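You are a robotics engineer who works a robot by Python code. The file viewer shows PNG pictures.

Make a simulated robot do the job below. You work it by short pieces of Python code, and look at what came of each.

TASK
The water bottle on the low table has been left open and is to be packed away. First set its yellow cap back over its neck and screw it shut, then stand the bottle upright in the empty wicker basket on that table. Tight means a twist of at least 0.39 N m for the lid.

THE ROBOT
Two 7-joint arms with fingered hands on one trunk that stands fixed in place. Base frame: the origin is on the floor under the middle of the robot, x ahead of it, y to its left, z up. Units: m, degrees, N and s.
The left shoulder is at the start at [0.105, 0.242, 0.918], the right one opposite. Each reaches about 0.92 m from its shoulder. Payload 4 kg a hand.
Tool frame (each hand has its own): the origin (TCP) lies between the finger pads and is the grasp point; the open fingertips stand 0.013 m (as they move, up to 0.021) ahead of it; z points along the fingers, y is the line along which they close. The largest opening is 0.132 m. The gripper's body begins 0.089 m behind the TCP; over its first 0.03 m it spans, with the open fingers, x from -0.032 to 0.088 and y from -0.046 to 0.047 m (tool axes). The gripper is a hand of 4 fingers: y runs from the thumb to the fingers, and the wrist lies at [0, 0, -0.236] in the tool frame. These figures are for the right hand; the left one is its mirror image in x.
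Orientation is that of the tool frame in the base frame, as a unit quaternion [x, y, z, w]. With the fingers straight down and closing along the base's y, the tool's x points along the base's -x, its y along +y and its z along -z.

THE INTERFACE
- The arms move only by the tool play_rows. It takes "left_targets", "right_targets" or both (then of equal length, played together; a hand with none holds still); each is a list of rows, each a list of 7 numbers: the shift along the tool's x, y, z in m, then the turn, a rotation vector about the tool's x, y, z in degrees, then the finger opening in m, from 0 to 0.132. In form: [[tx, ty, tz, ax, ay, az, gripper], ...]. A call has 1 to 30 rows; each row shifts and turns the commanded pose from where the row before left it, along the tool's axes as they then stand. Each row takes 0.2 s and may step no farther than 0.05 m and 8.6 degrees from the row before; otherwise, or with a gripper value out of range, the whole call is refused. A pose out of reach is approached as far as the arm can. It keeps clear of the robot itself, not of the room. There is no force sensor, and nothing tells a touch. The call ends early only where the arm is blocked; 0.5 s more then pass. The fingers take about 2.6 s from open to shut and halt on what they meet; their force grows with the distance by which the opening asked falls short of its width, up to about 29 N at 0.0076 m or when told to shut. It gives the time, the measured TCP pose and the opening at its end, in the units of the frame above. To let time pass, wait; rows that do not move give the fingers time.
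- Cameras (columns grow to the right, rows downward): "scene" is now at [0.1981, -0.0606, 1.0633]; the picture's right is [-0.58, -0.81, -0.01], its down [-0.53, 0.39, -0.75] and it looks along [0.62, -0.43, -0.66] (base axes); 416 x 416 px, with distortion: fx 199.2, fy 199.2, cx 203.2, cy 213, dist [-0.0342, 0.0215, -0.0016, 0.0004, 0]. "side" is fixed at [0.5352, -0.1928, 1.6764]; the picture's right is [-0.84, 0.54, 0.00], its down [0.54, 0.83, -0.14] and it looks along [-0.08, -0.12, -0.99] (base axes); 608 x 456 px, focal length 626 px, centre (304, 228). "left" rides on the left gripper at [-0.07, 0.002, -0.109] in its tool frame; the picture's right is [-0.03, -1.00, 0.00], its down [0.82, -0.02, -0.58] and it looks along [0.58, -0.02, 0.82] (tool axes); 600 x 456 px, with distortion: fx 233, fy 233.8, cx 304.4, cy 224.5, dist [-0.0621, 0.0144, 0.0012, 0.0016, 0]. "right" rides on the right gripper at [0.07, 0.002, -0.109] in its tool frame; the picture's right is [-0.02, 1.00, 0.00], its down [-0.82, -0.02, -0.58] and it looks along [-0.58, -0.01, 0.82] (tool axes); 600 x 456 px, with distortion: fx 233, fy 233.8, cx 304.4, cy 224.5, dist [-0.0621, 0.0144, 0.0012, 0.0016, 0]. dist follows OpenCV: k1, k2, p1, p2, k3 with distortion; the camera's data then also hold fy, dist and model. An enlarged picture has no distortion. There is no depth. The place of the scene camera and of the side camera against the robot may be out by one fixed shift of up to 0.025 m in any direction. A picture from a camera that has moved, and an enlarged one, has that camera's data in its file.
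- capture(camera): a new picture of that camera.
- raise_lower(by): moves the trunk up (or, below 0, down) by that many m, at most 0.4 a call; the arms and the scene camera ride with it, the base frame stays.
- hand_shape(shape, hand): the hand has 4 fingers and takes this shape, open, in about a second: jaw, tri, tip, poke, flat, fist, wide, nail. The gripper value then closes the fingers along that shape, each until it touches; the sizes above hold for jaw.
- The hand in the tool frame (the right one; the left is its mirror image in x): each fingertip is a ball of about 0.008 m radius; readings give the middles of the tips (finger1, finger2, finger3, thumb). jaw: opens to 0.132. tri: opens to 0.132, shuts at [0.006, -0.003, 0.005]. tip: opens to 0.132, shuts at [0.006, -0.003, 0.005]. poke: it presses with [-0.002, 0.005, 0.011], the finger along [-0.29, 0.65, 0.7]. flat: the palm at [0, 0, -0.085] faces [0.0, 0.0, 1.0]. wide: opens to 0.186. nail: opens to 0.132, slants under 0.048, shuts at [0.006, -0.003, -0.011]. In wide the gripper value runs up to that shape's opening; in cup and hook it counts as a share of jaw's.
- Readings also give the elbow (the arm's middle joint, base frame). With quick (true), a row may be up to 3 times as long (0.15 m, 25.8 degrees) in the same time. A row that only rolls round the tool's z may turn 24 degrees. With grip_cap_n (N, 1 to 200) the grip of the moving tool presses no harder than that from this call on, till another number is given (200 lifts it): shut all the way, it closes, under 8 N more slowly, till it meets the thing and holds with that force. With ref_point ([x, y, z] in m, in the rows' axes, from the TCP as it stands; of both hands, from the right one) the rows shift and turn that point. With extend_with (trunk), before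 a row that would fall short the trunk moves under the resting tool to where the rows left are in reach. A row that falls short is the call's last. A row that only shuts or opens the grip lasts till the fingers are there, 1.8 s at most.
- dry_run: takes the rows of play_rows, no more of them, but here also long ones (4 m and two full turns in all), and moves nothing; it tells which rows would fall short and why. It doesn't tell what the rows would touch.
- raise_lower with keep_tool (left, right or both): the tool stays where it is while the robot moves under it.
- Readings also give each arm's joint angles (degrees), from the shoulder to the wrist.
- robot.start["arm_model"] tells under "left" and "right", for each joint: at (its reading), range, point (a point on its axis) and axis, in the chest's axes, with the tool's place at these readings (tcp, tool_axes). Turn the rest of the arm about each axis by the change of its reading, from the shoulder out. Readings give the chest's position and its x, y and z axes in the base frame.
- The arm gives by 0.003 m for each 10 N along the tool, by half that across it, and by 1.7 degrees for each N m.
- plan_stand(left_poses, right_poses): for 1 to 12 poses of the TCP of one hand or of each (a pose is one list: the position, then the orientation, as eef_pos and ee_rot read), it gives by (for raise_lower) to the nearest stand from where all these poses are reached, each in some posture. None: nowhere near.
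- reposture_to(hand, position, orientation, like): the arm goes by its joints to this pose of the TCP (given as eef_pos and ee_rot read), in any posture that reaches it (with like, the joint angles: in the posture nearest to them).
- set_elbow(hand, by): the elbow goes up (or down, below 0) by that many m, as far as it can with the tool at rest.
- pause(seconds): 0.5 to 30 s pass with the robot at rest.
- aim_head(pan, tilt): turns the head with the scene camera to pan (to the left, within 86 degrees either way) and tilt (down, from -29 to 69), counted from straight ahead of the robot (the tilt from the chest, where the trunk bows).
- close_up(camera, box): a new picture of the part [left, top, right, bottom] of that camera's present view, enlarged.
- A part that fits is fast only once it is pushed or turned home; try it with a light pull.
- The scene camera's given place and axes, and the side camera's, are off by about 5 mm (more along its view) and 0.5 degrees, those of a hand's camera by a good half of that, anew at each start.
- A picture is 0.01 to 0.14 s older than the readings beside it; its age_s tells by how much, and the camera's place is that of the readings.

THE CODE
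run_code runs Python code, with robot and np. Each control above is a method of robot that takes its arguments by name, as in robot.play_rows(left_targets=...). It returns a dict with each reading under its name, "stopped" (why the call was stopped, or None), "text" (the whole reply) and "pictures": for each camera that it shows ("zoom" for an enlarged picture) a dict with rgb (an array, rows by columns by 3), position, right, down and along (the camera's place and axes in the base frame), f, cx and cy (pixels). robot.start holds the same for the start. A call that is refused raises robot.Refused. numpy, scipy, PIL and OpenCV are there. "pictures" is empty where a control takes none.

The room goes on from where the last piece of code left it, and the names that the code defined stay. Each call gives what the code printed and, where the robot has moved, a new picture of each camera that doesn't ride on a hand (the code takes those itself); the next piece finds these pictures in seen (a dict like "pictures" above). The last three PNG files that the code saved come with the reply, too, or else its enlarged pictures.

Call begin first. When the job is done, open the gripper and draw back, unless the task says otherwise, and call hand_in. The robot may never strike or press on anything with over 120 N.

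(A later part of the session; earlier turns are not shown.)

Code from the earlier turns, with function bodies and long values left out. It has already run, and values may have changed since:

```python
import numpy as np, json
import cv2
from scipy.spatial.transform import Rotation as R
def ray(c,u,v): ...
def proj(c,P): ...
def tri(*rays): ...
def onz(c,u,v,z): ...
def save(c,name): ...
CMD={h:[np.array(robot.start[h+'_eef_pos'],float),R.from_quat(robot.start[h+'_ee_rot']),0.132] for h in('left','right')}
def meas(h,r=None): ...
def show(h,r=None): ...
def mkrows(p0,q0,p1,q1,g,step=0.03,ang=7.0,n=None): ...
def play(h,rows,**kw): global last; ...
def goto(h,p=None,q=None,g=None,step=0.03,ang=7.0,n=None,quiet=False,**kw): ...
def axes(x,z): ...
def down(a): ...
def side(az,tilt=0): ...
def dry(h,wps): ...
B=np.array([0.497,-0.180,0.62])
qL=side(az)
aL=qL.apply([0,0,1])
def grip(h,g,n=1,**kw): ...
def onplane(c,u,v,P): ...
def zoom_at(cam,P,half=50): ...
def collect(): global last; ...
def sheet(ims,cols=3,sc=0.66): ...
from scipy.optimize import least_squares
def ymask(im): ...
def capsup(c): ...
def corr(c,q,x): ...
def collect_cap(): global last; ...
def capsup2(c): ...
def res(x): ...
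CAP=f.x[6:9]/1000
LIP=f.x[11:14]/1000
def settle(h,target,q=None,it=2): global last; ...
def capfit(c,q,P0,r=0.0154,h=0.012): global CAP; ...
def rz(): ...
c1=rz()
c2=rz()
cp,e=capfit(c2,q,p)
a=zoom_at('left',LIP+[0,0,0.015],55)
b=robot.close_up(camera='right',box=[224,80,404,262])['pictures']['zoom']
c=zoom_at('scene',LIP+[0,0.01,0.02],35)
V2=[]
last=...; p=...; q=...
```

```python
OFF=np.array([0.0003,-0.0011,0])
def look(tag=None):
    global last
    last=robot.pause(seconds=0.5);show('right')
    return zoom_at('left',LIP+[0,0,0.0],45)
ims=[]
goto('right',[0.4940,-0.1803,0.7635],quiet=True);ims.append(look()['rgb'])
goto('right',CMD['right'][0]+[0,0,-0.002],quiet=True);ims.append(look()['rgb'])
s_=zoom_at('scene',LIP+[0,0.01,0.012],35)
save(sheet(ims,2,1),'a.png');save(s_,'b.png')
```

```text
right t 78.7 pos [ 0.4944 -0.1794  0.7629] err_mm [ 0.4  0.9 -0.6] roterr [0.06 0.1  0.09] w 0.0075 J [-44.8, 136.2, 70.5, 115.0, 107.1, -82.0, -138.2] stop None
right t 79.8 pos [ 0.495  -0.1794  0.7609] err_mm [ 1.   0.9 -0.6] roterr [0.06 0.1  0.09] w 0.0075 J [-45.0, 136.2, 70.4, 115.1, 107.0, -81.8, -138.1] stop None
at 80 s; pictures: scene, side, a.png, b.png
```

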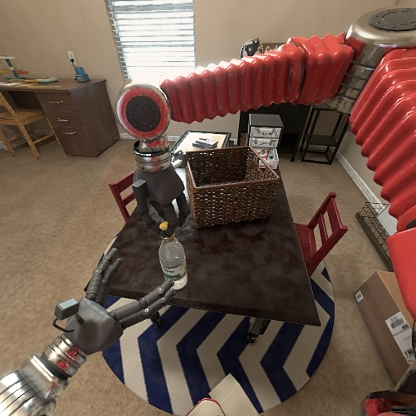

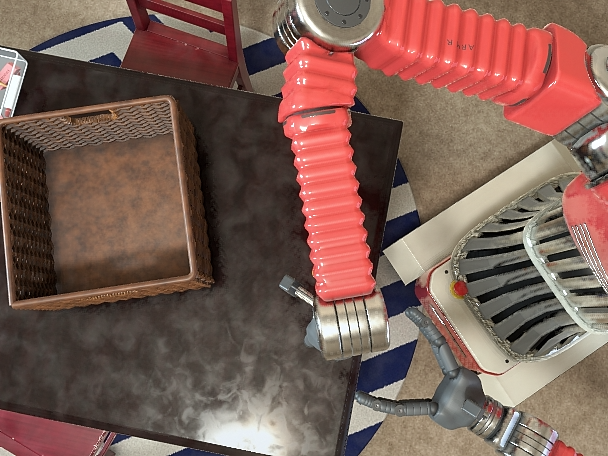

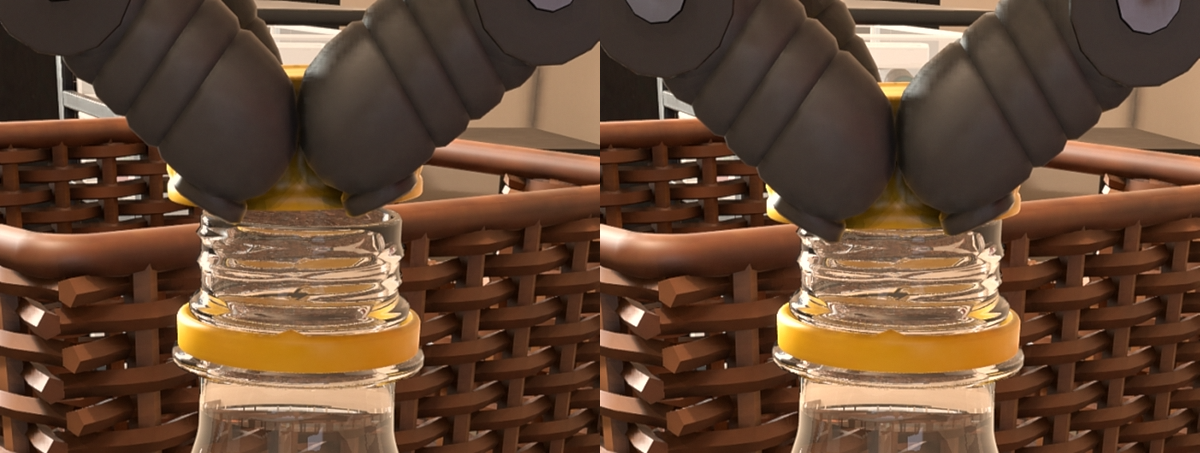

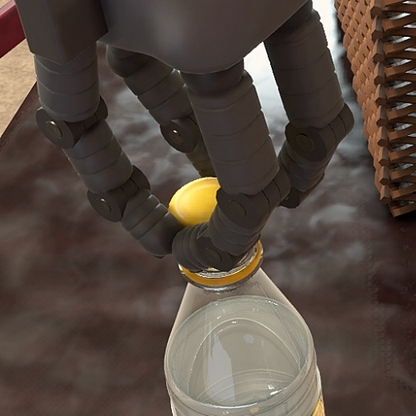

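```python
ims=[]
goto('right',CMD['right'][0]+[-0.0007,-0.0007,0],quiet=True);ims.append(look()['rgb'])
for i in range(3):
    goto('right',CMD['right'][0]+[0,0,-0.002],quiet=True);ims.append(look()['rgb'])
save(sheet(ims,2,1),'a.png')
```

```text
right t 80.6 pos [ 0.4938 -0.1809  0.7609] err_mm [ 0.5  0.1 -0.6] roterr [0.06 0.1  0.09] w 0.0075 J [-44.9, 136.1, 70.4, 115.2, 107.0, -81.8, -138.1] stop None
right t 81.7 pos [ 0.4955 -0.1799  0.7581] err_mm [ 2.2  1.1 -1.4] roterr [0.06 0.1  0.09] w 0.0075 J [-45.1, 136.1, 70.2, 115.4, 106.8, -81.5, -138.0] stop None
right t 82.9 pos [ 0.4949 -0.181   0.7563] err_mm [ 1.6  0.  -1.2] roterr [0.06 0.1  0.09] w 0.0075 J [-45.2, 136.1, 70.0, 115.4, 106.5, -81.3, -138.0] stop None
right t 84.0 pos [ 0.4944 -0.1809  0.7546] err_mm [ 1.1  0.1 -0.9] roterr [0.16 0.04 0.09] w 0.0081 J [-45.4, 136.0, 69.8, 115.5, 106.3, -81.0, -138.0] stop None
at 84 s; pictures: scene, side, a.png
```

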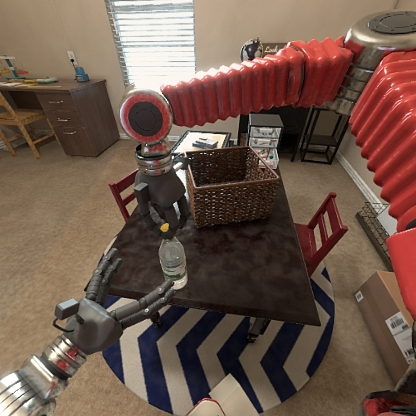

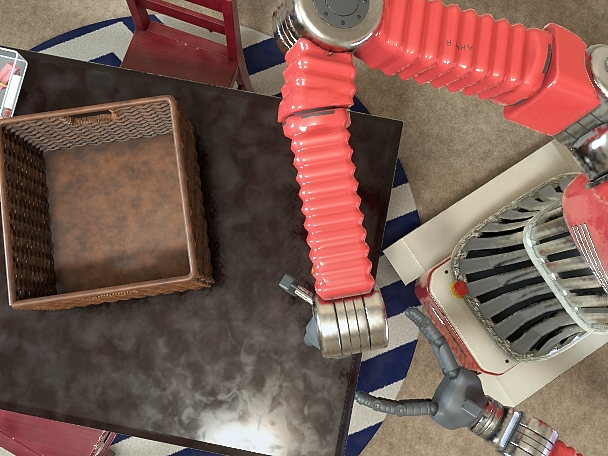

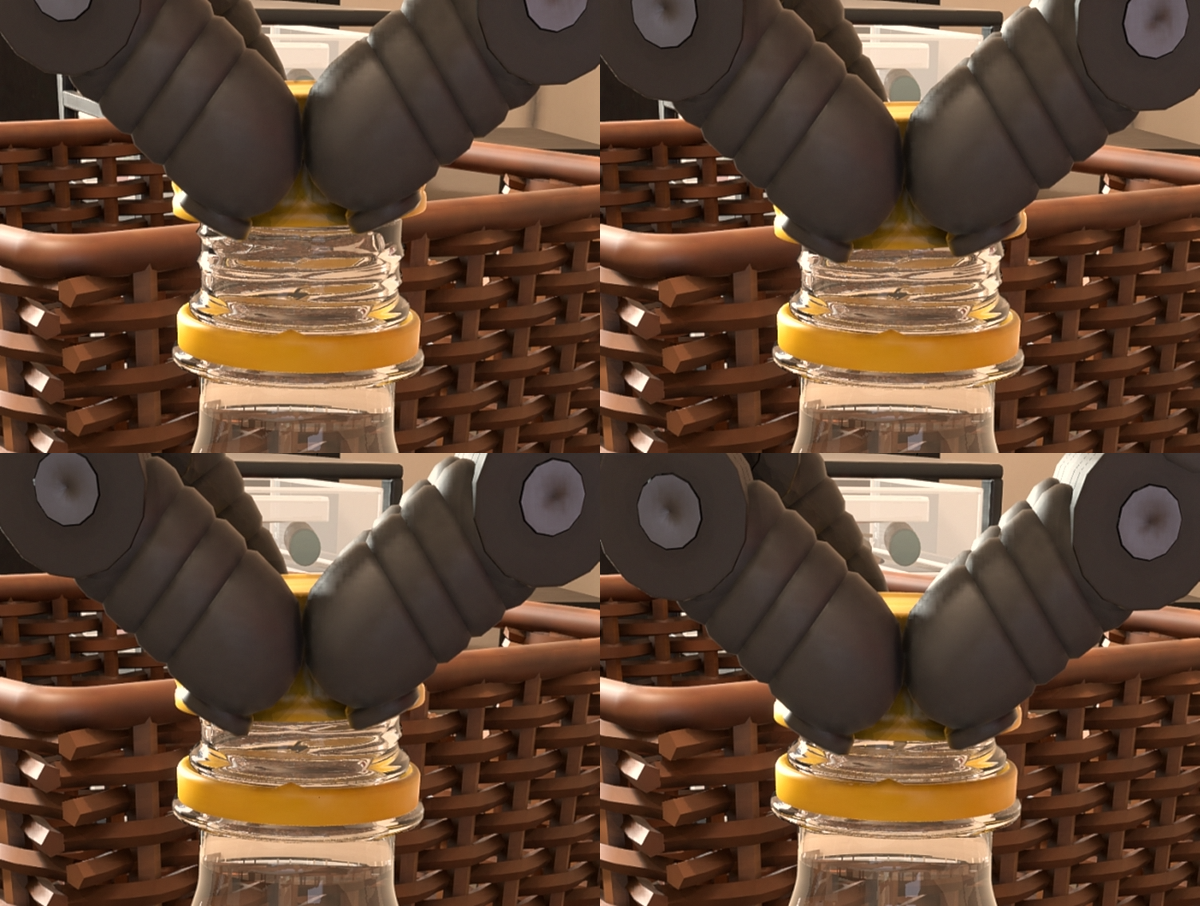

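```python
ims=[ims[-1]]
for i in range(1):
    goto('right',CMD['right'][0]+[0,0,-0.0012],quiet=True);ims.append(look()['rgb'])
print(last['right_fingertips'])
save(sheet(ims,2,1),'a.png')
```

```text
right t 85.0 pos [ 0.4939 -0.1809  0.7543] err_mm [0.6 0.1 0. ] roterr [0.16 0.04 0.09] w 0.0082 J [-45.4, 135.9, 69.8, 115.6, 106.2, -81.0, -137.9] stop None
[[0.0186, 0.0092, 0.0051], [-0.0174, 0.0053, 0.0036], [-0.018, -0.0086, 0.0052], [0.0197, -0.0098, 0.0047]]
at 85 s; pictures: scene, side, a.png
```

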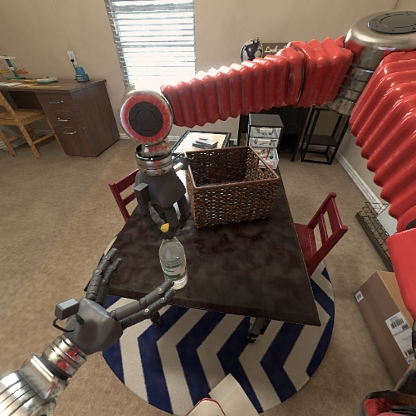

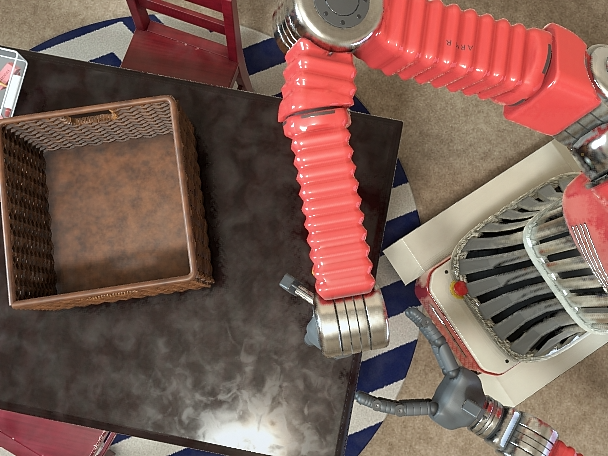

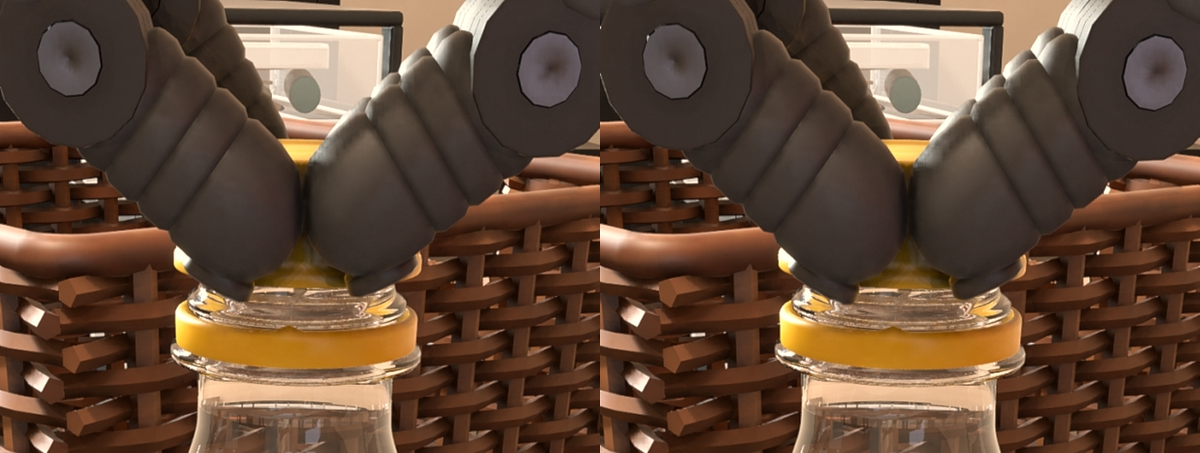

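```python
AX=np.array([0.4957,-0.1806,0.628])
goto('left',AX-0.10*aL+[-0.0015,0,0],qL,step=0.02)
goto('left',AX+[-0.0015,0,0],qL,step=0.015)
grip('left',0.085,1,grip_cap_n=6)
last=robot.pause(seconds=0.5);show('left');show('right')
p,q=meas('left');print('axis in tool',q.inv().apply(AX-p))
cl=robot.capture(camera='left')['pictures']['left'];save(cl,'l.png')
s_=robot.close_up(camera='scene',box=[110,190,230,310])['pictures']['zoom'];save(s_,'b.png')
```

```text
left t 86.2 pos [ 0.453  -0.0882  0.6267] err_mm [ 1.1  1.8 -1.3] roterr [ 0.22 -0.12  0.27] w 0.1321 J [36.0, 33.0, -60.7, 116.3, -137.8, 4.6, -101.2] stop None
left t 88.8 pos [ 0.4951 -0.1815  0.6262] err_mm [ 0.9 -0.9 -1.8] roterr [0.22 0.02 0.18] w 0.1321 J [40.7, 16.6, -61.1, 102.8, -139.5, 8.9, -102.9] stop None
left w 0.0847 [[-0.0173, 0.049, 0.0062], [0.0183, 0.0489, 0.0057], [0.0179, -0.0495, 0.0055], [-0.0174, -0.0499, 0.0065]] t 90.7
left t 91.2 pos [ 0.495  -0.1813  0.6263] err_mm [ 0.8 -0.7 -1.7] roterr [-0.    0.02  0.18] w 0.0845 J [40.7, 16.6, -61.0, 102.9, -139.5, 8.9, -102.8] stop None
right t 91.2 pos [ 0.4945 -0.1808  0.7516] err_mm [ 1.2  0.2 -2.7] roterr [0.16 0.04 0.09] w 0.0082 J [-45.2, 136.0, 69.9, 115.6, 106.3, -81.1, -137.9] stop None
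axis in tool [-0.0017  0.0009 -0.0003]
at 91 s; pictures: scene, side, l.png, b.png
```

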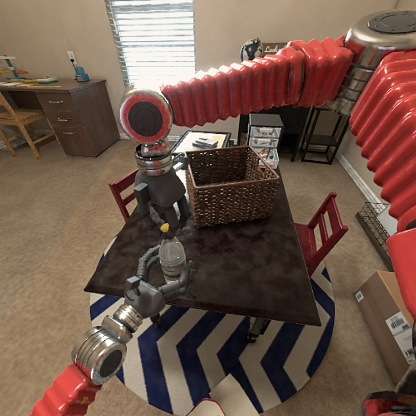

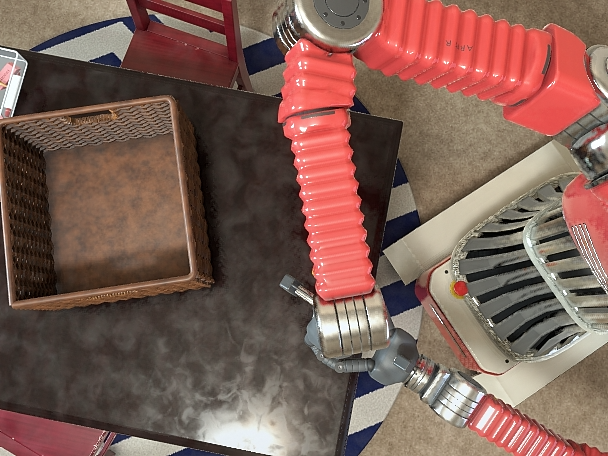

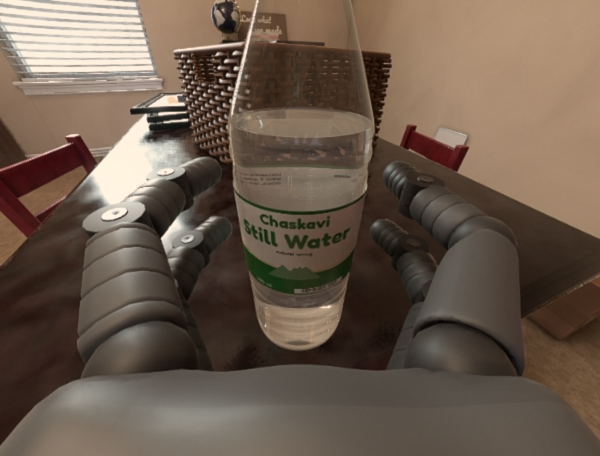

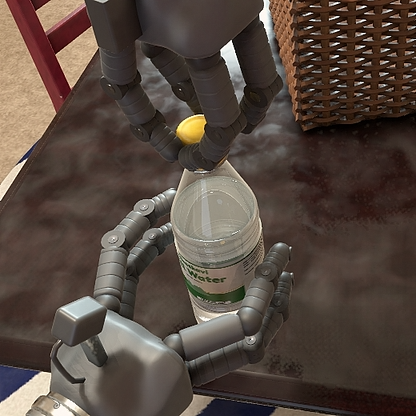

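```python
goto('left',CMD['left'][0]+qL.apply([0,0.001,0]),quiet=True)
grip('left',0.0,3,grip_cap_n=4)
c1=robot.capture(camera='left')['pictures']['left']
grip('left',0.0,3,grip_cap_n=18)
show('left');show('right')
c2=robot.capture(camera='left')['pictures']['left']
save(np.hstack([c1['rgb'],c2['rgb']]),'a.png')
s_=zoom_at('scene',LIP+[0,0.01,0.012],35);save(s_,'b.png')
save(rz(),'c.png')
```

```text
left w 0.0567 [[-0.018, 0.0358, 0.0053], [0.0177, 0.0361, 0.005], [0.0175, -0.0365, 0.0046], [-0.0179, -0.0362, 0.005]] t 93.8
left w 0.0527 [[-0.0174, 0.0338, 0.0052], [0.0185, 0.0338, 0.0054], [0.0184, -0.0336, 0.0048], [-0.0171, -0.0337, 0.0054]] t 94.5
left t 94.5 pos [ 0.4964 -0.1824  0.6274] err_mm [ 1.3 -2.2 -0.6] roterr [-0.07 -0.02  0.11] w 0.0527 J [41.1, 16.6, -61.2, 102.6, -139.3, 8.7, -102.8] stop None
right t 94.5 pos [ 0.4944 -0.1806  0.7516] err_mm [ 1.1  0.4 -2.7] roterr [0.16 0.04 0.09] w 0.0082 J [-45.2, 136.0, 69.9, 115.7, 106.3, -81.0, -137.8] stop None
at 95 s; pictures: scene, side, a.png, b.png, c.png
```

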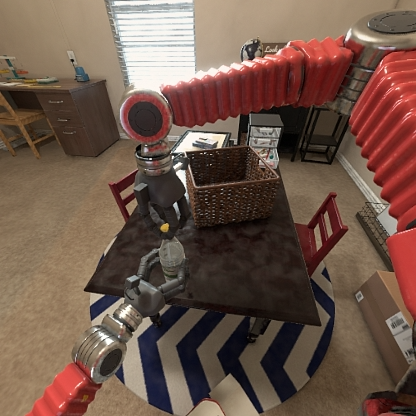

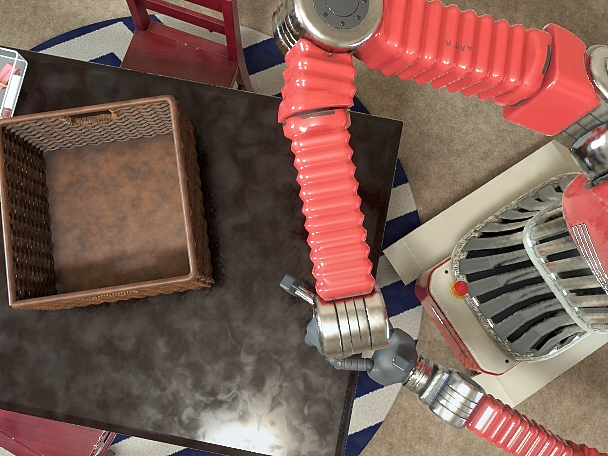

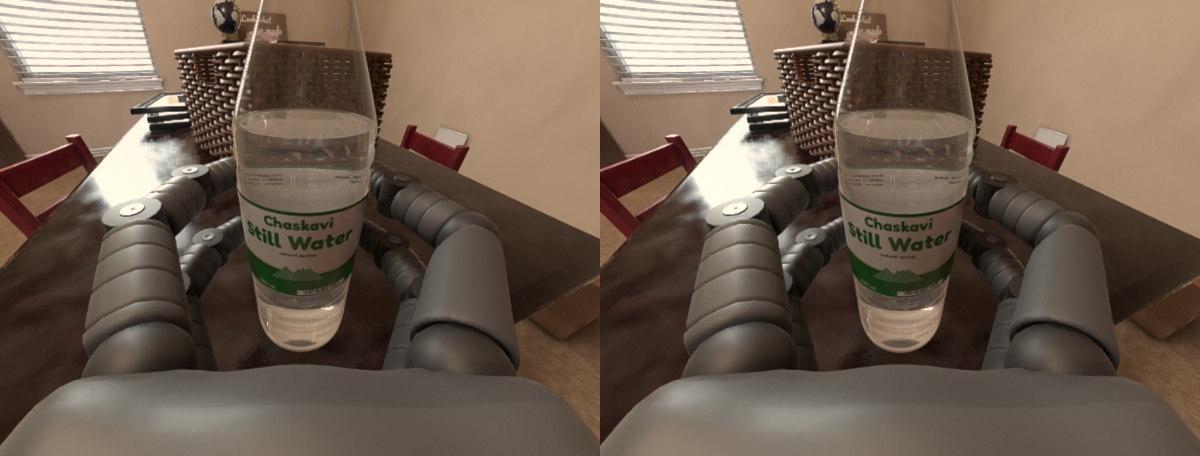

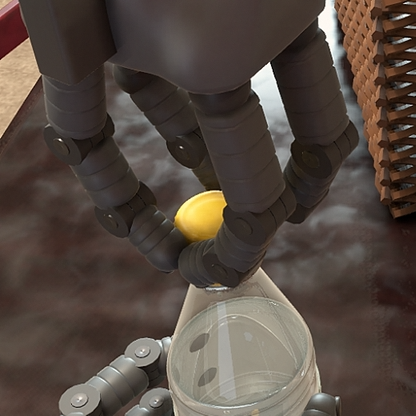

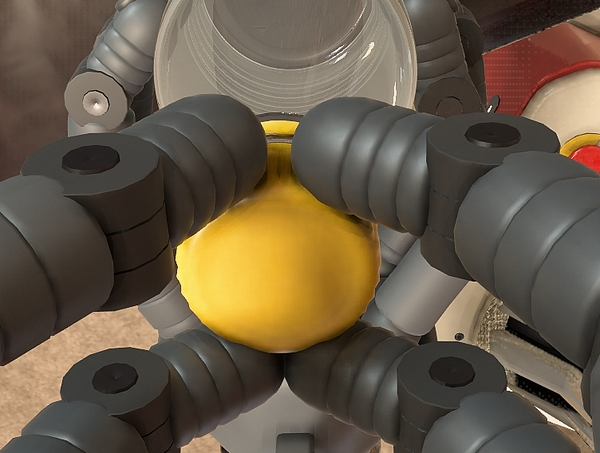

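```python
YAW=-65.0
Cc=CMD['right'][0]+CMD['right'][1].apply(OFF)
print('Cc',Cc, (CMD['right'][1]*down(YAW).inv()).magnitude())
def tw(h):
    p,q=meas(h);return (q*CMD[h][1].inv()).as_rotvec(degrees=True)[2]
def turn(deg,pitch=0.0028,per=10,g=0.0,**kw):
    global YAW,Cc,last
    n=max(1,int(np.ceil(abs(deg)/per)));rows=[];p,q,_=CMD['right']
    for i in range(n):
        YAW-=deg/n;Cc=Cc-[0,0,pitch*deg/n/360]
        q1=down(YAW);p1=Cc-q1.apply(OFF)
        rows+=mkrows(p,q,p1,q1,g,n=1);p,q=p1,q1
    r=play('right',rows,**kw)
    if not r['stopped']: last=robot.pause(seconds=0.5)
    p,q=meas('right')
    print('yaw %.0f  lagR %.2f  twistL %.2f  poserr'%(YAW,tw('right'),tw('left')),np.round((p-CMD['right'][0])*1000,1),'z %.4f'%p[2],'w',last['right_gripper_width'],last['left_gripper_width'],'J7',last['right_joint angles'][6])
    return r
ims=[];sims=[];lims=[]
for i in range(4):
    r=turn(30)
    ims.append(rz()['rgb']);lims.append(robot.close_up(camera='left',box=[204,150,404,302])['pictures']['zoom']['rgb'])
    if r['stopped'] or abs(tw('right'))>0.6: break
save(sheet(ims,2,1),'a.png');save(sheet(lims,2,.66),'b.png')
save(zoom_at('scene',LIP+[0,0.01,0.012],35),'c.png')
```

```text
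Cc [ 0.4944 -0.1808  0.7543] 0.0
yaw -95  lagR 0.06  twistL 0.00  poserr [ 0.  -0.3 -1.9] z 0.7522 w 0.0082 0.0527 J7 -108.5
yaw -125  lagR 0.03  twistL 0.00  poserr [ 2.3  0.2 -0.3] z 0.7535 w 0.0081 0.0527 J7 -79.4
yaw -155  lagR 0.29  twistL -0.11  poserr [ 1.5 -0.3 -1.4] z 0.7522 w 0.0081 0.0527 J7 -49.9
yaw -185  lagR 0.30  twistL 0.00  poserr [ 0.8 -0.4 -0.9] z 0.7525 w 0.0081 0.0527 J7 -20.6
at 100 s; pictures: scene, side, a.png, b.png, c.png
```

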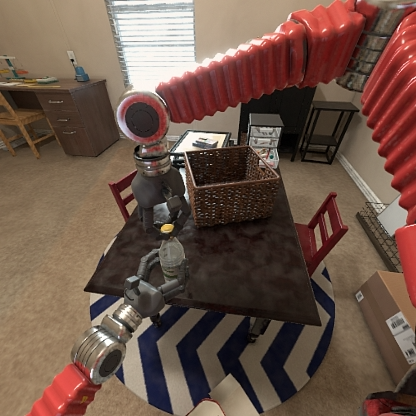

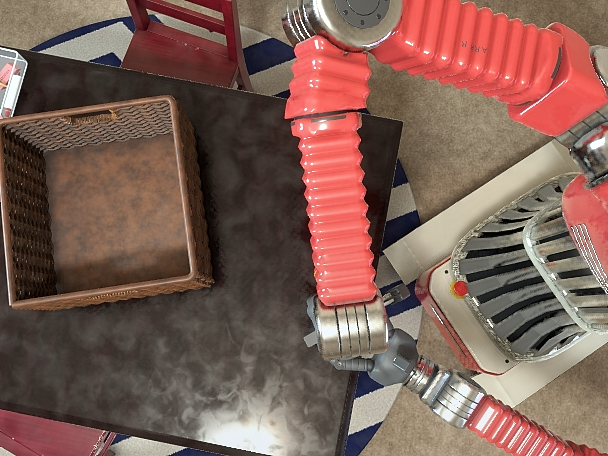

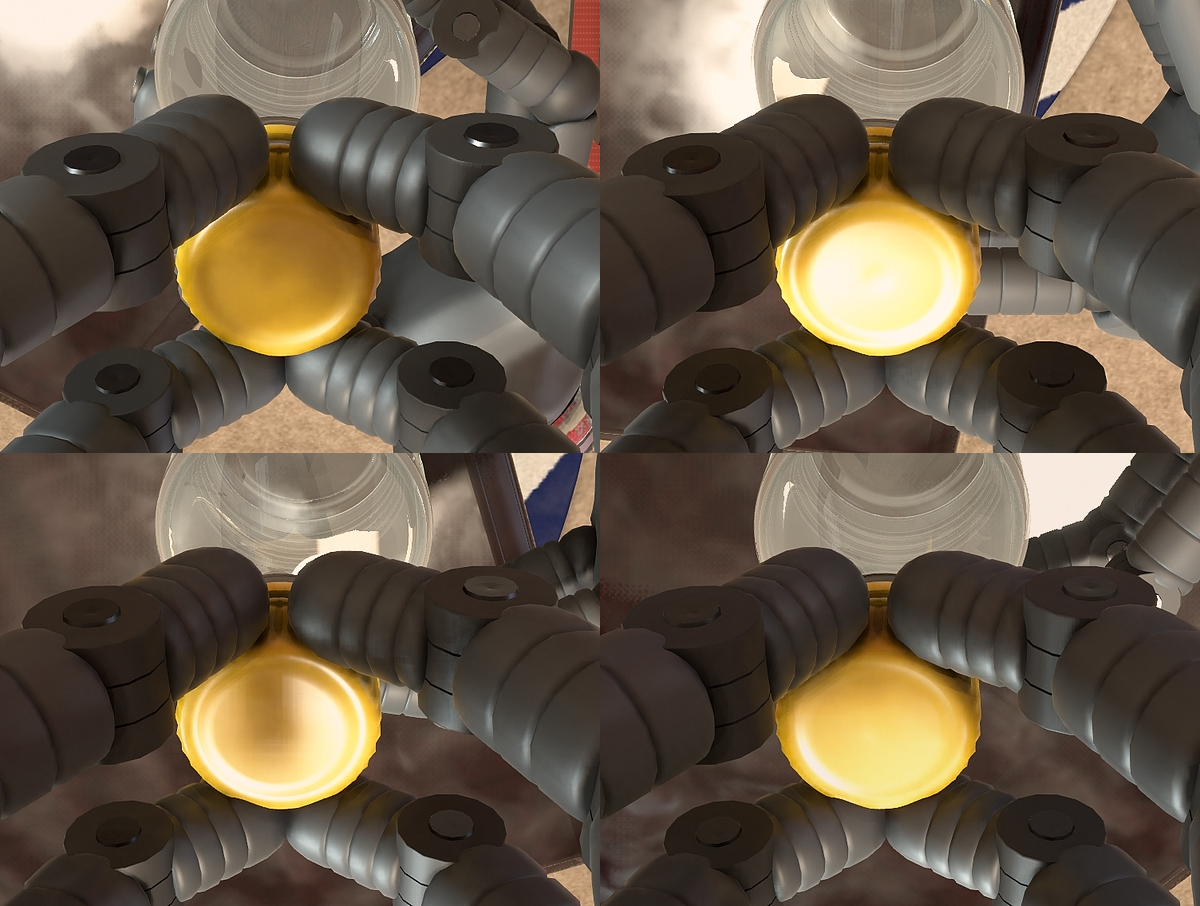

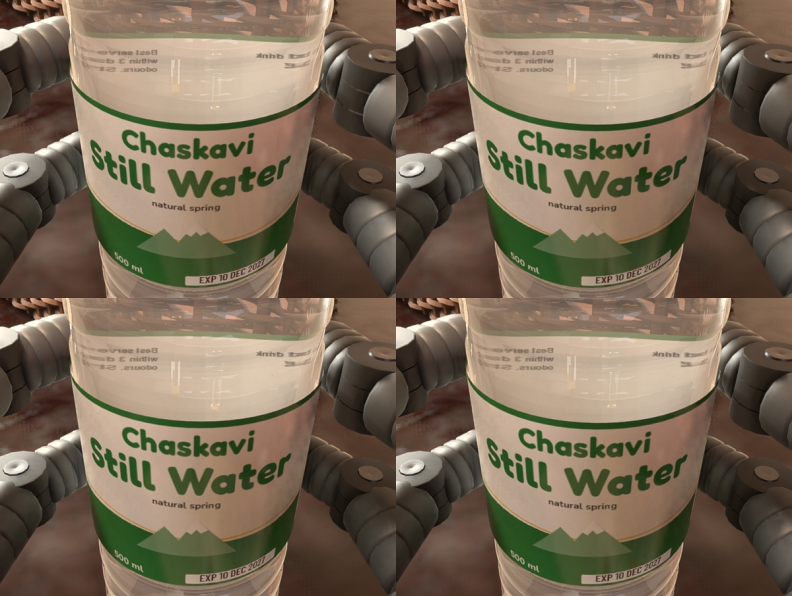

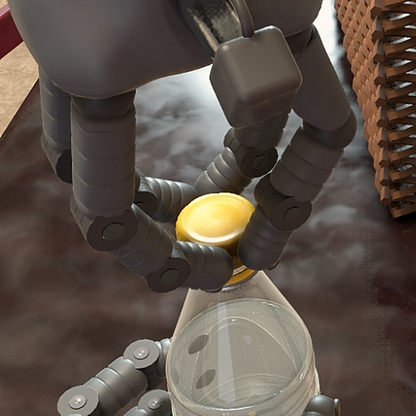

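```python
ims=[];lims=[]
for i in range(6):
    r=turn(30)
    ims.append(rz()['rgb']);lims.append(robot.close_up(camera='left',box=[204,150,404,302])['pictures']['zoom']['rgb'])
    if r['stopped'] or abs(tw('right'))>0.65: break
save(sheet(ims,2,1),'a.png');save(sheet(lims,3,.66),'b.png')
save(zoom_at('scene',LIP+[0,0.01,0.012],35),'c.png')
```

```text
yaw -215  lagR 0.09  twistL -0.11  poserr [ 0.1 -0.  -1.4] z 0.7517 w 0.0081 0.0526 J7 8.0
yaw -245  lagR 0.07  twistL -0.11  poserr [ 1.2 -1.9 -1.5] z 0.7514 w 0.0081 0.0525 J7 38.2
yaw -275  lagR 0.06  twistL -0.29  poserr [ 0.8 -1.  -2.7] z 0.7500 w 0.0081 0.0525 J7 68.5
yaw -305  lagR 0.18  twistL -0.11  poserr [ 1.5 -0.3 -1.6] z 0.7508 w 0.008 0.0525 J7 98.6
yaw -335  lagR 0.77  twistL -0.58  poserr [ 1.  -0.5 -3.2] z 0.7490 w 0.0082 0.0524 J7 127.6
at 108 s; pictures: scene, side, a.png, b.png, c.png
```

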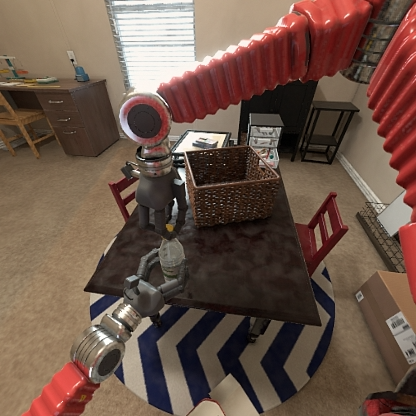

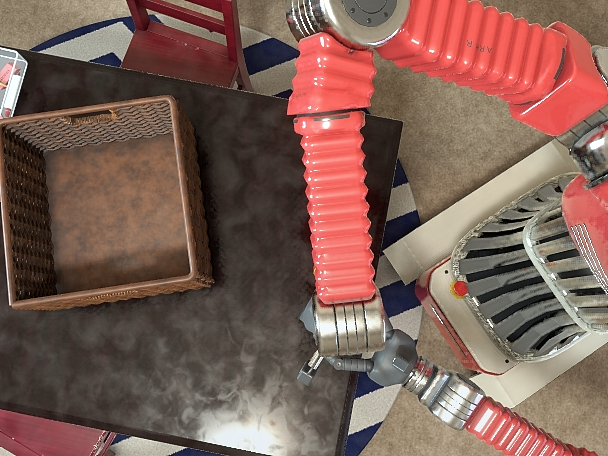

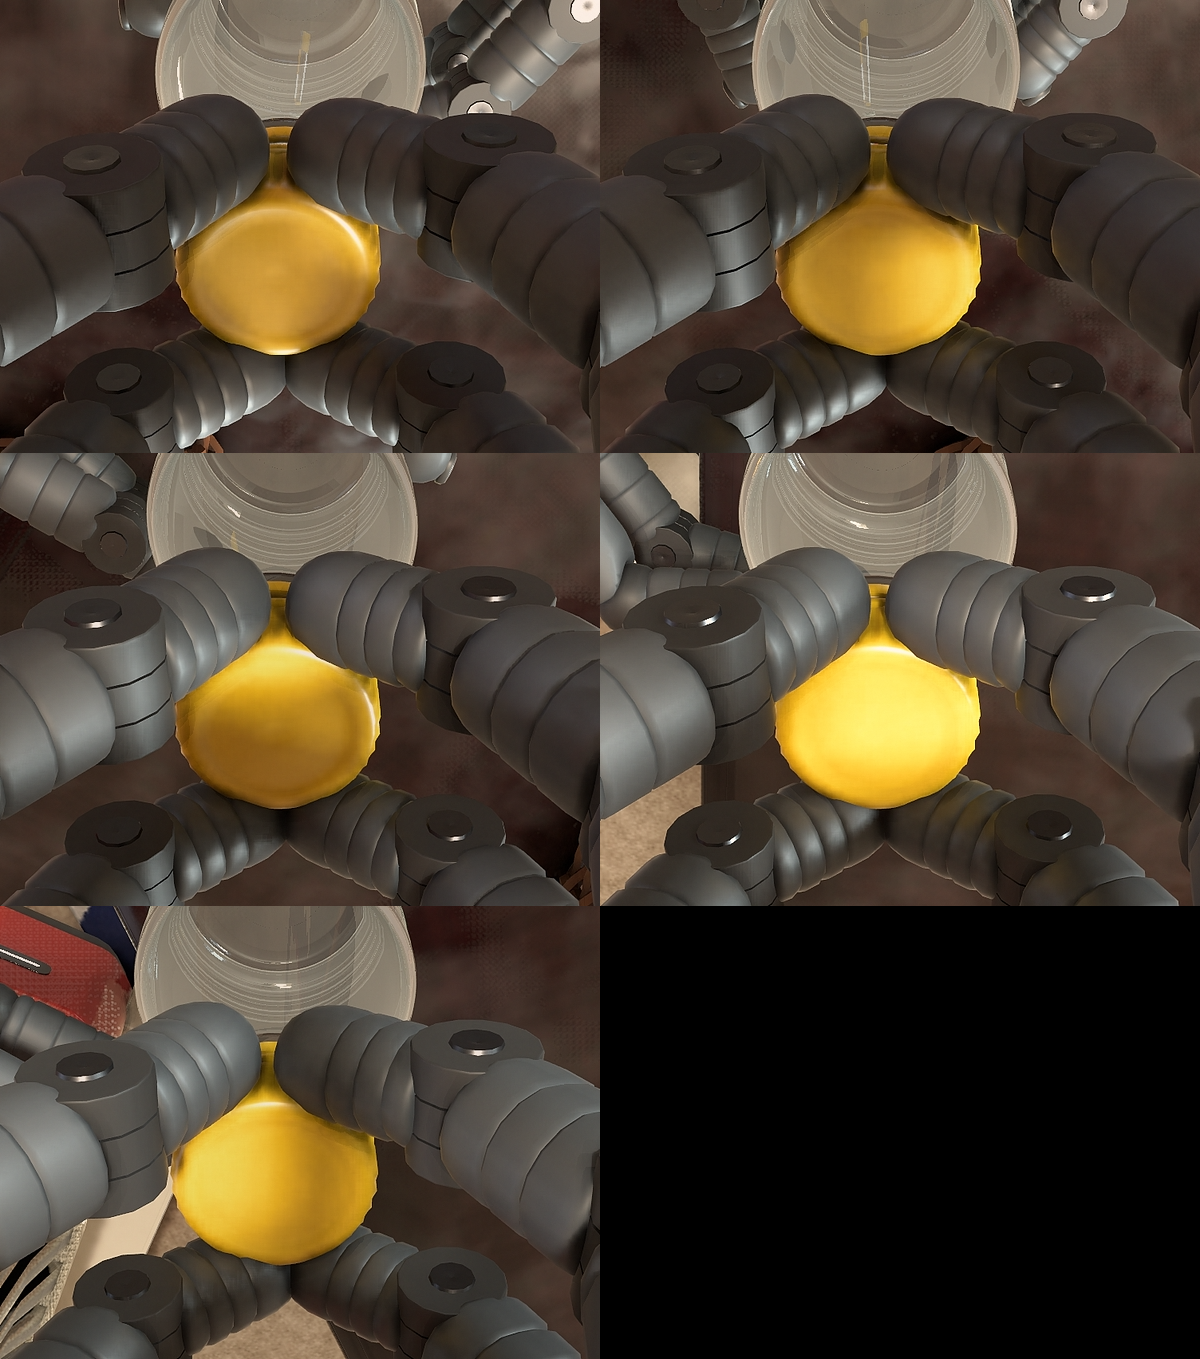

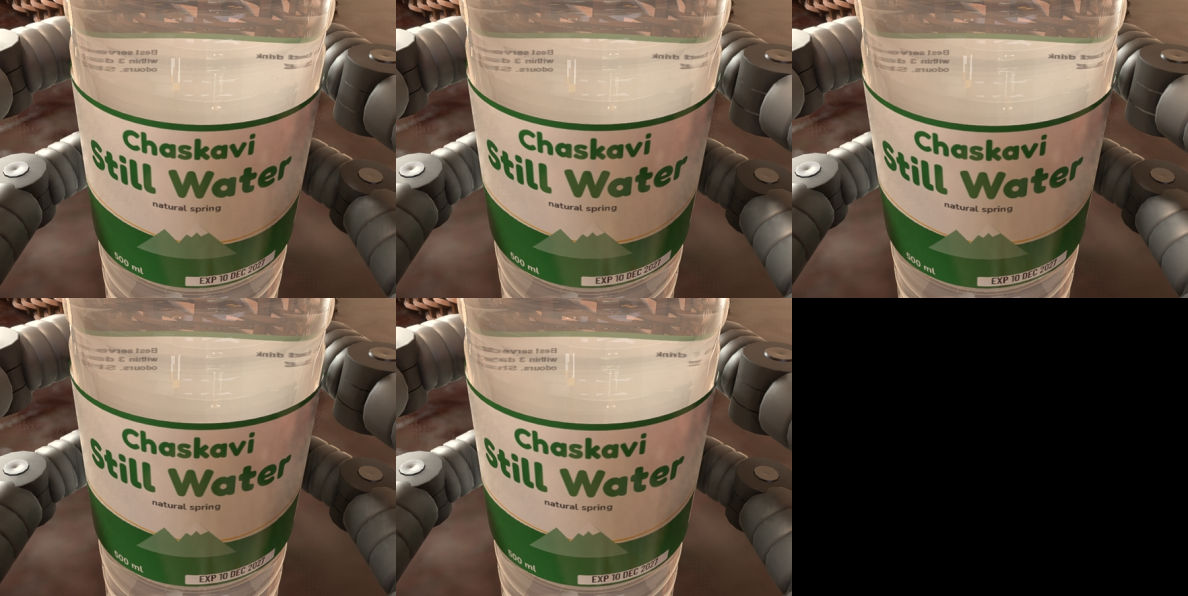

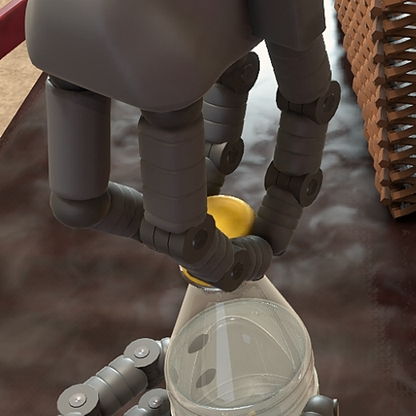

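```python
grip('right',0.0,2,grip_cap_n=20)
print('lagR',tw('right'),'twL',tw('left'))
ims=[rz()['rgb']];lims=[]
for i in range(5):
    r=turn(3,pitch=0.0028)
    ims.append(rz()['rgb']);lims.append(robot.close_up(camera='left',box=[204,150,404,302])['pictures']['zoom']['rgb'])
    if r['stopped'] or abs(tw('right'))>1.15: break
save(sheet(ims,2,1),'a.png');save(sheet(lims,3,.66),'b.png')
```

```text
right w 0.0058 [[0.0189, 0.0053, 0.0035], [-0.018, 0.0038, 0.0034], [-0.0185, -0.0055, 0.0044], [0.0203, -0.0074, 0.0022]] t 108.8
lagR 0.5424820541002545 twL -0.4022883191471979
yaw -338  lagR 0.49  twistL -0.81  poserr [ 0.2 -0.8 -3.3] z 0.7489 w 0.0038 0.0524 J7 130.8
yaw -341  lagR 0.81  twistL -0.51  poserr [ 0.3 -1.6 -3.2] z 0.7490 w 0.0022 0.0524 J7 133.2
yaw -344  lagR 0.44  twistL -0.51  poserr [ 0.2 -1.3 -2.8] z 0.7493 w 0.0015 0.0525 J7 136.6
yaw -347  lagR 0.10  twistL -0.33  poserr [ 1.  -0.6 -2.8] z 0.7493 w 0.0005 0.0523 J7 139.7
yaw -350  lagR 0.55  twistL -0.33  poserr [ 0.9 -0.6 -2.6] z 0.7495 w 0.0001 0.0523 J7 142.4
at 114 s; pictures: scene, side, a.png, b.png
```

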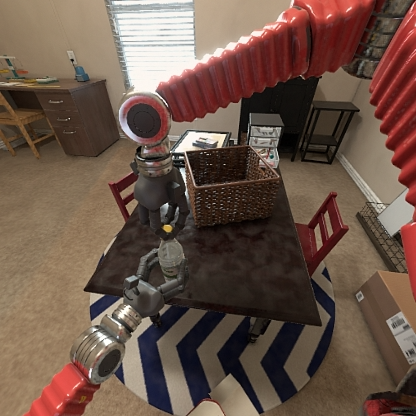

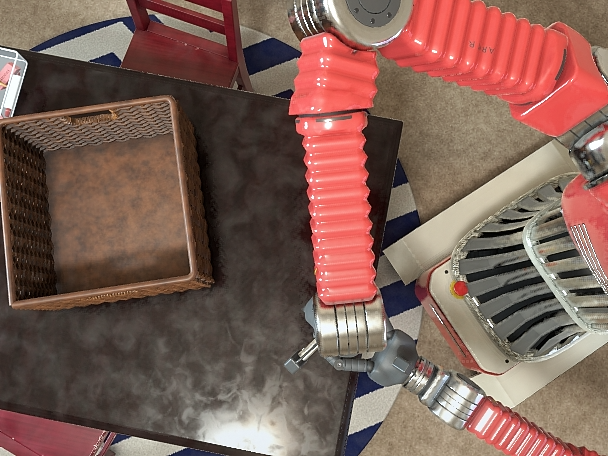

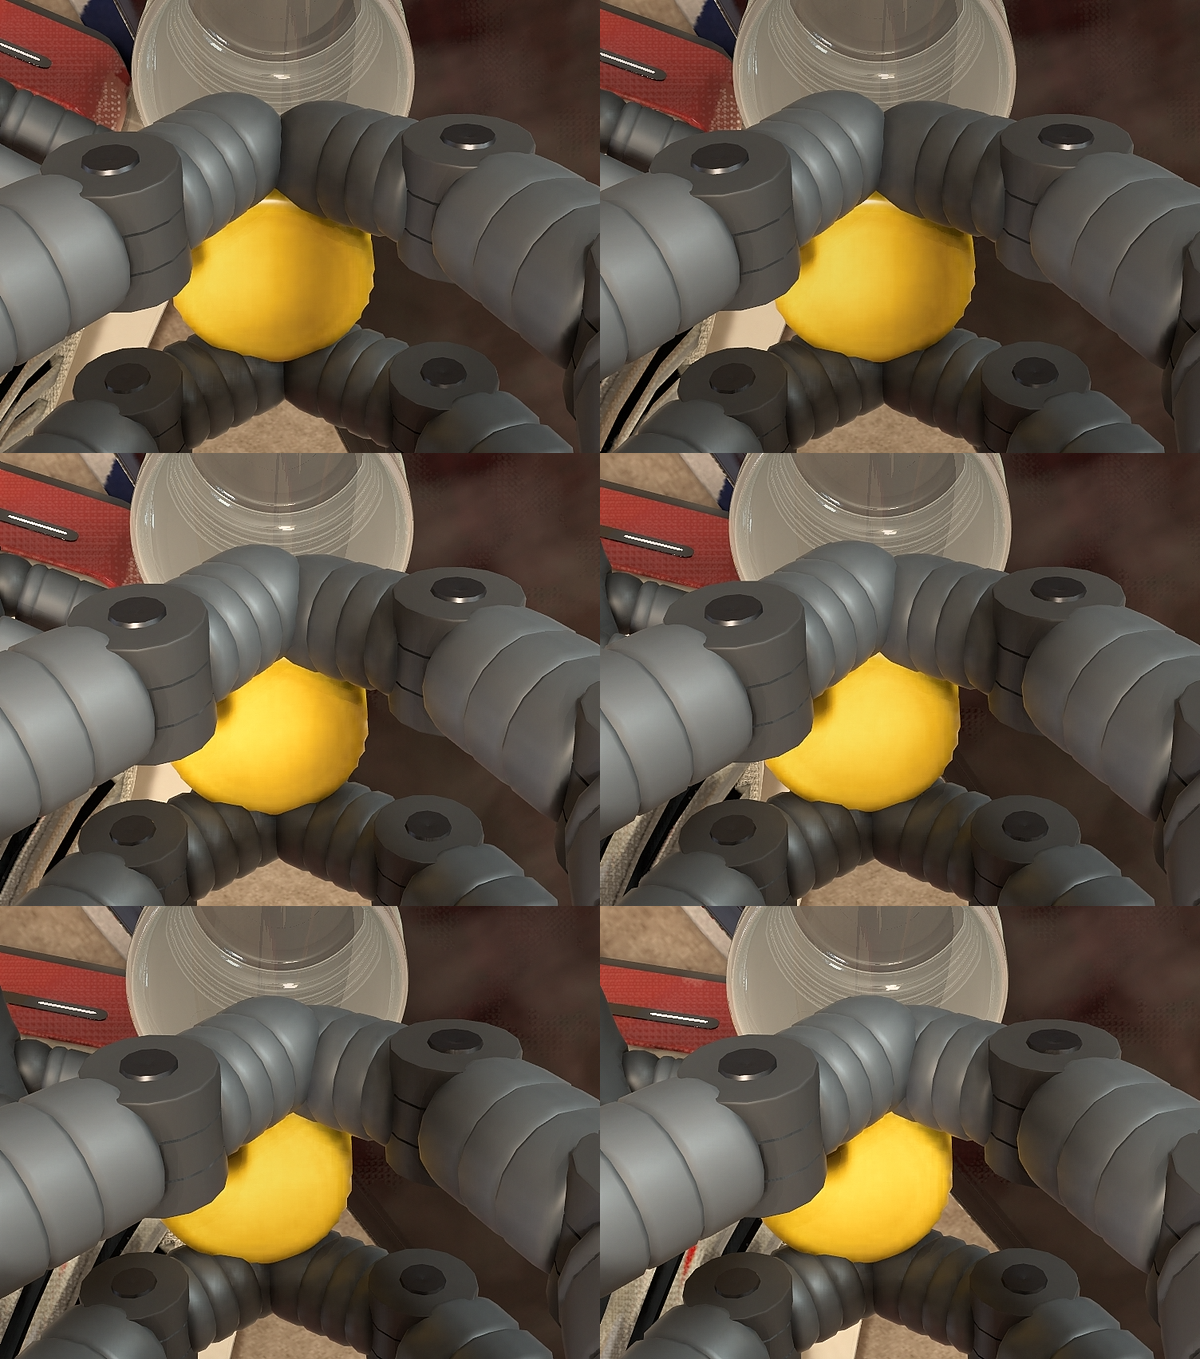

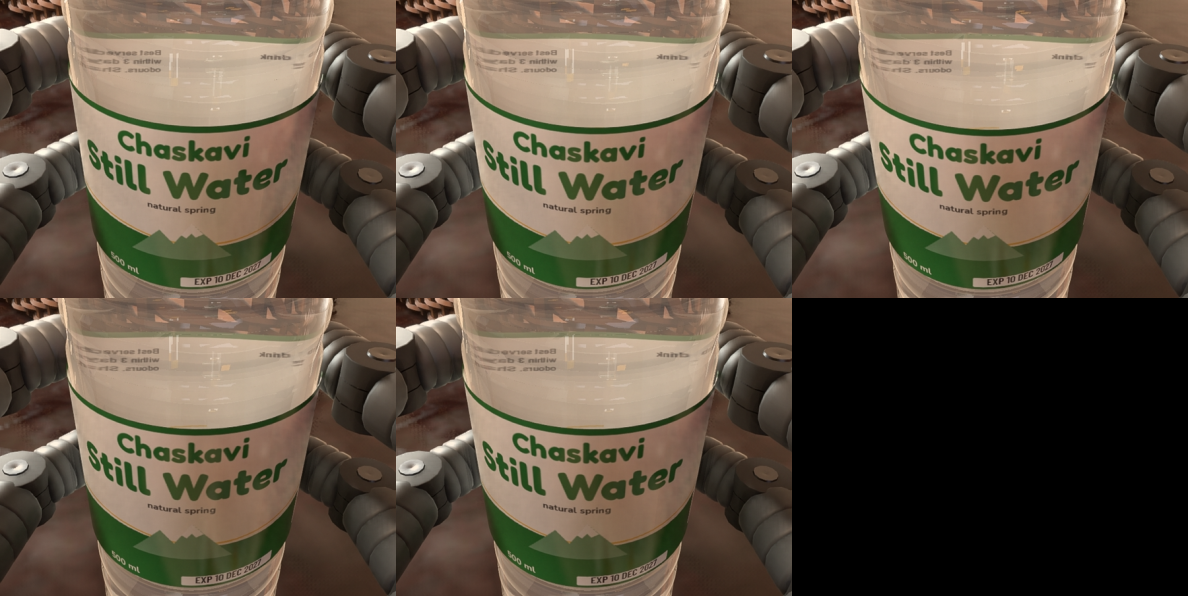

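```python
def snap():
    d={}
    for h in('right','left'):
        d[h]=robot.capture(camera=h)['pictures'][h]
    d['r']=last
    return d
def camdelta(c0,c1,handmask,dbg=None):
    g0=cv2.cvtColor(c0['rgb'],cv2.COLOR_RGB2GRAY);g1=cv2.cvtColor(c1['rgb'],cv2.COLOR_RGB2GRAY)
    p0=cv2.goodFeaturesToTrack(g0,600,0.004,6,mask=handmask)
    p1,st,er=cv2.calcOpticalFlowPyrLK(g0,g1,p0,None,winSize=(15,15),maxLevel=3)
    pb,st2,_=cv2.calcOpticalFlowPyrLK(g1,g0,p1,None,winSize=(15,15),maxLevel=3)
    ok=(st[:,0]>0)&(np.linalg.norm(pb-p0,axis=2)[:,0]<0.15)
    a=p0[ok,0];b=p1[ok,0]
    D0=np.array([ray(c0,*u)[1] for u in a]);D1=np.array([ray(c0,*u)[1] for u in b])
    o=np.array(c0['position']);inv=[]
    T=np.array([[0.18,-0.41],[0.64,0.07],[1.2,-0.5],[0.75,-0.95]],np.float32)
    for d in D0:
        if d[2]>-0.15: inv.append(0.4);continue
        t=(0.536-o[2])/d[2];P=o+t*d
        inv.append(1/t if cv2.pointPolygonTest(T,(float(P[0]),float(P[1])),False)>0 else -d[2]/o[2])
    inv=np.array(inv)
    def rs(x):
        E=D0-inv[:,None]*x[3:]/1000;E/=np.linalg.norm(E,axis=1)[:,None]
        return np.r_[((R.from_rotvec(x[:3],degrees=True).apply(D1)-E)*233).ravel(),x[3:]/5]
    g=least_squares(rs,np.zeros(6),loss='cauchy',f_scale=0.2)
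    e=np.linalg.norm(g.fun[:-3].reshape(-1,3),axis=1)
    if dbg:
        im=c0['rgb'].copy()
        for u,v,ee in zip(a,b,e): cv2.line(im,tuple(map(int,u)),tuple(map(int,u+(v-u)*5)),(0,255,0) if ee<0.4 else (255,0,0),1)
        save(im,dbg)
    return np.round(g.x,3),len(a),round(float(np.mean(e<0.4)),2)
MR=np.zeros((456,600),np.uint8);MR[:140]=255;MR[:330,:70]=255;MR[:330,540:]=255;MR[60:,245:360]=0
ML=np.zeros((456,600),np.uint8);ML[:140]=255;ML[:330,:70]=255;ML[:330,540:]=255;ML[:,220:390]=0
A0=snap()
grip('right',0.045,2)
last=robot.pause(seconds=0.5);show('right');show('left')
A1=snap()
print('right',camdelta(A0['right'],A1['right'],MR,'a.png'));print('left',camdelta(A0['left'],A1['left'],ML,'b.png'))
save(rz(),'c.png')
```

```text
right w 0.0268 [[0.0178, 0.0033, -0.0041], [-0.018, 0.0016, -0.0052], [-0.0177, -0.018, 0.0008], [0.0187, -0.0091, -0.0008]] t 115.6
right t 116.1 pos [ 0.4963 -0.1817  0.7498] err_mm [ 2.   0.2 -2.3] roterr [-0.59  0.18 -0.1 ] w 0.0358 J [-32.7, 141.0, 54.1, 115.6, 113.2, -70.7, 143.1] stop None
left t 116.1 pos [ 0.4964 -0.1805  0.6246] err_mm [ 1.3 -0.3 -3.4] roterr [-0.11  0.04  0.07] w 0.0196 J [40.7, 16.6, -60.9, 103.1, -140.0, 9.1, -102.3] stop None
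right (array([-0.125, -0.201, -0.614,  0.398, -0.699,  1.96 ]), 358, 0.84)
left (array([ 0.446,  0.165,  0.508, -2.461, -0.41 , -0.592]), 65, 0.71)
at 116 s; pictures: scene, side, a.png, b.png, c.png
```

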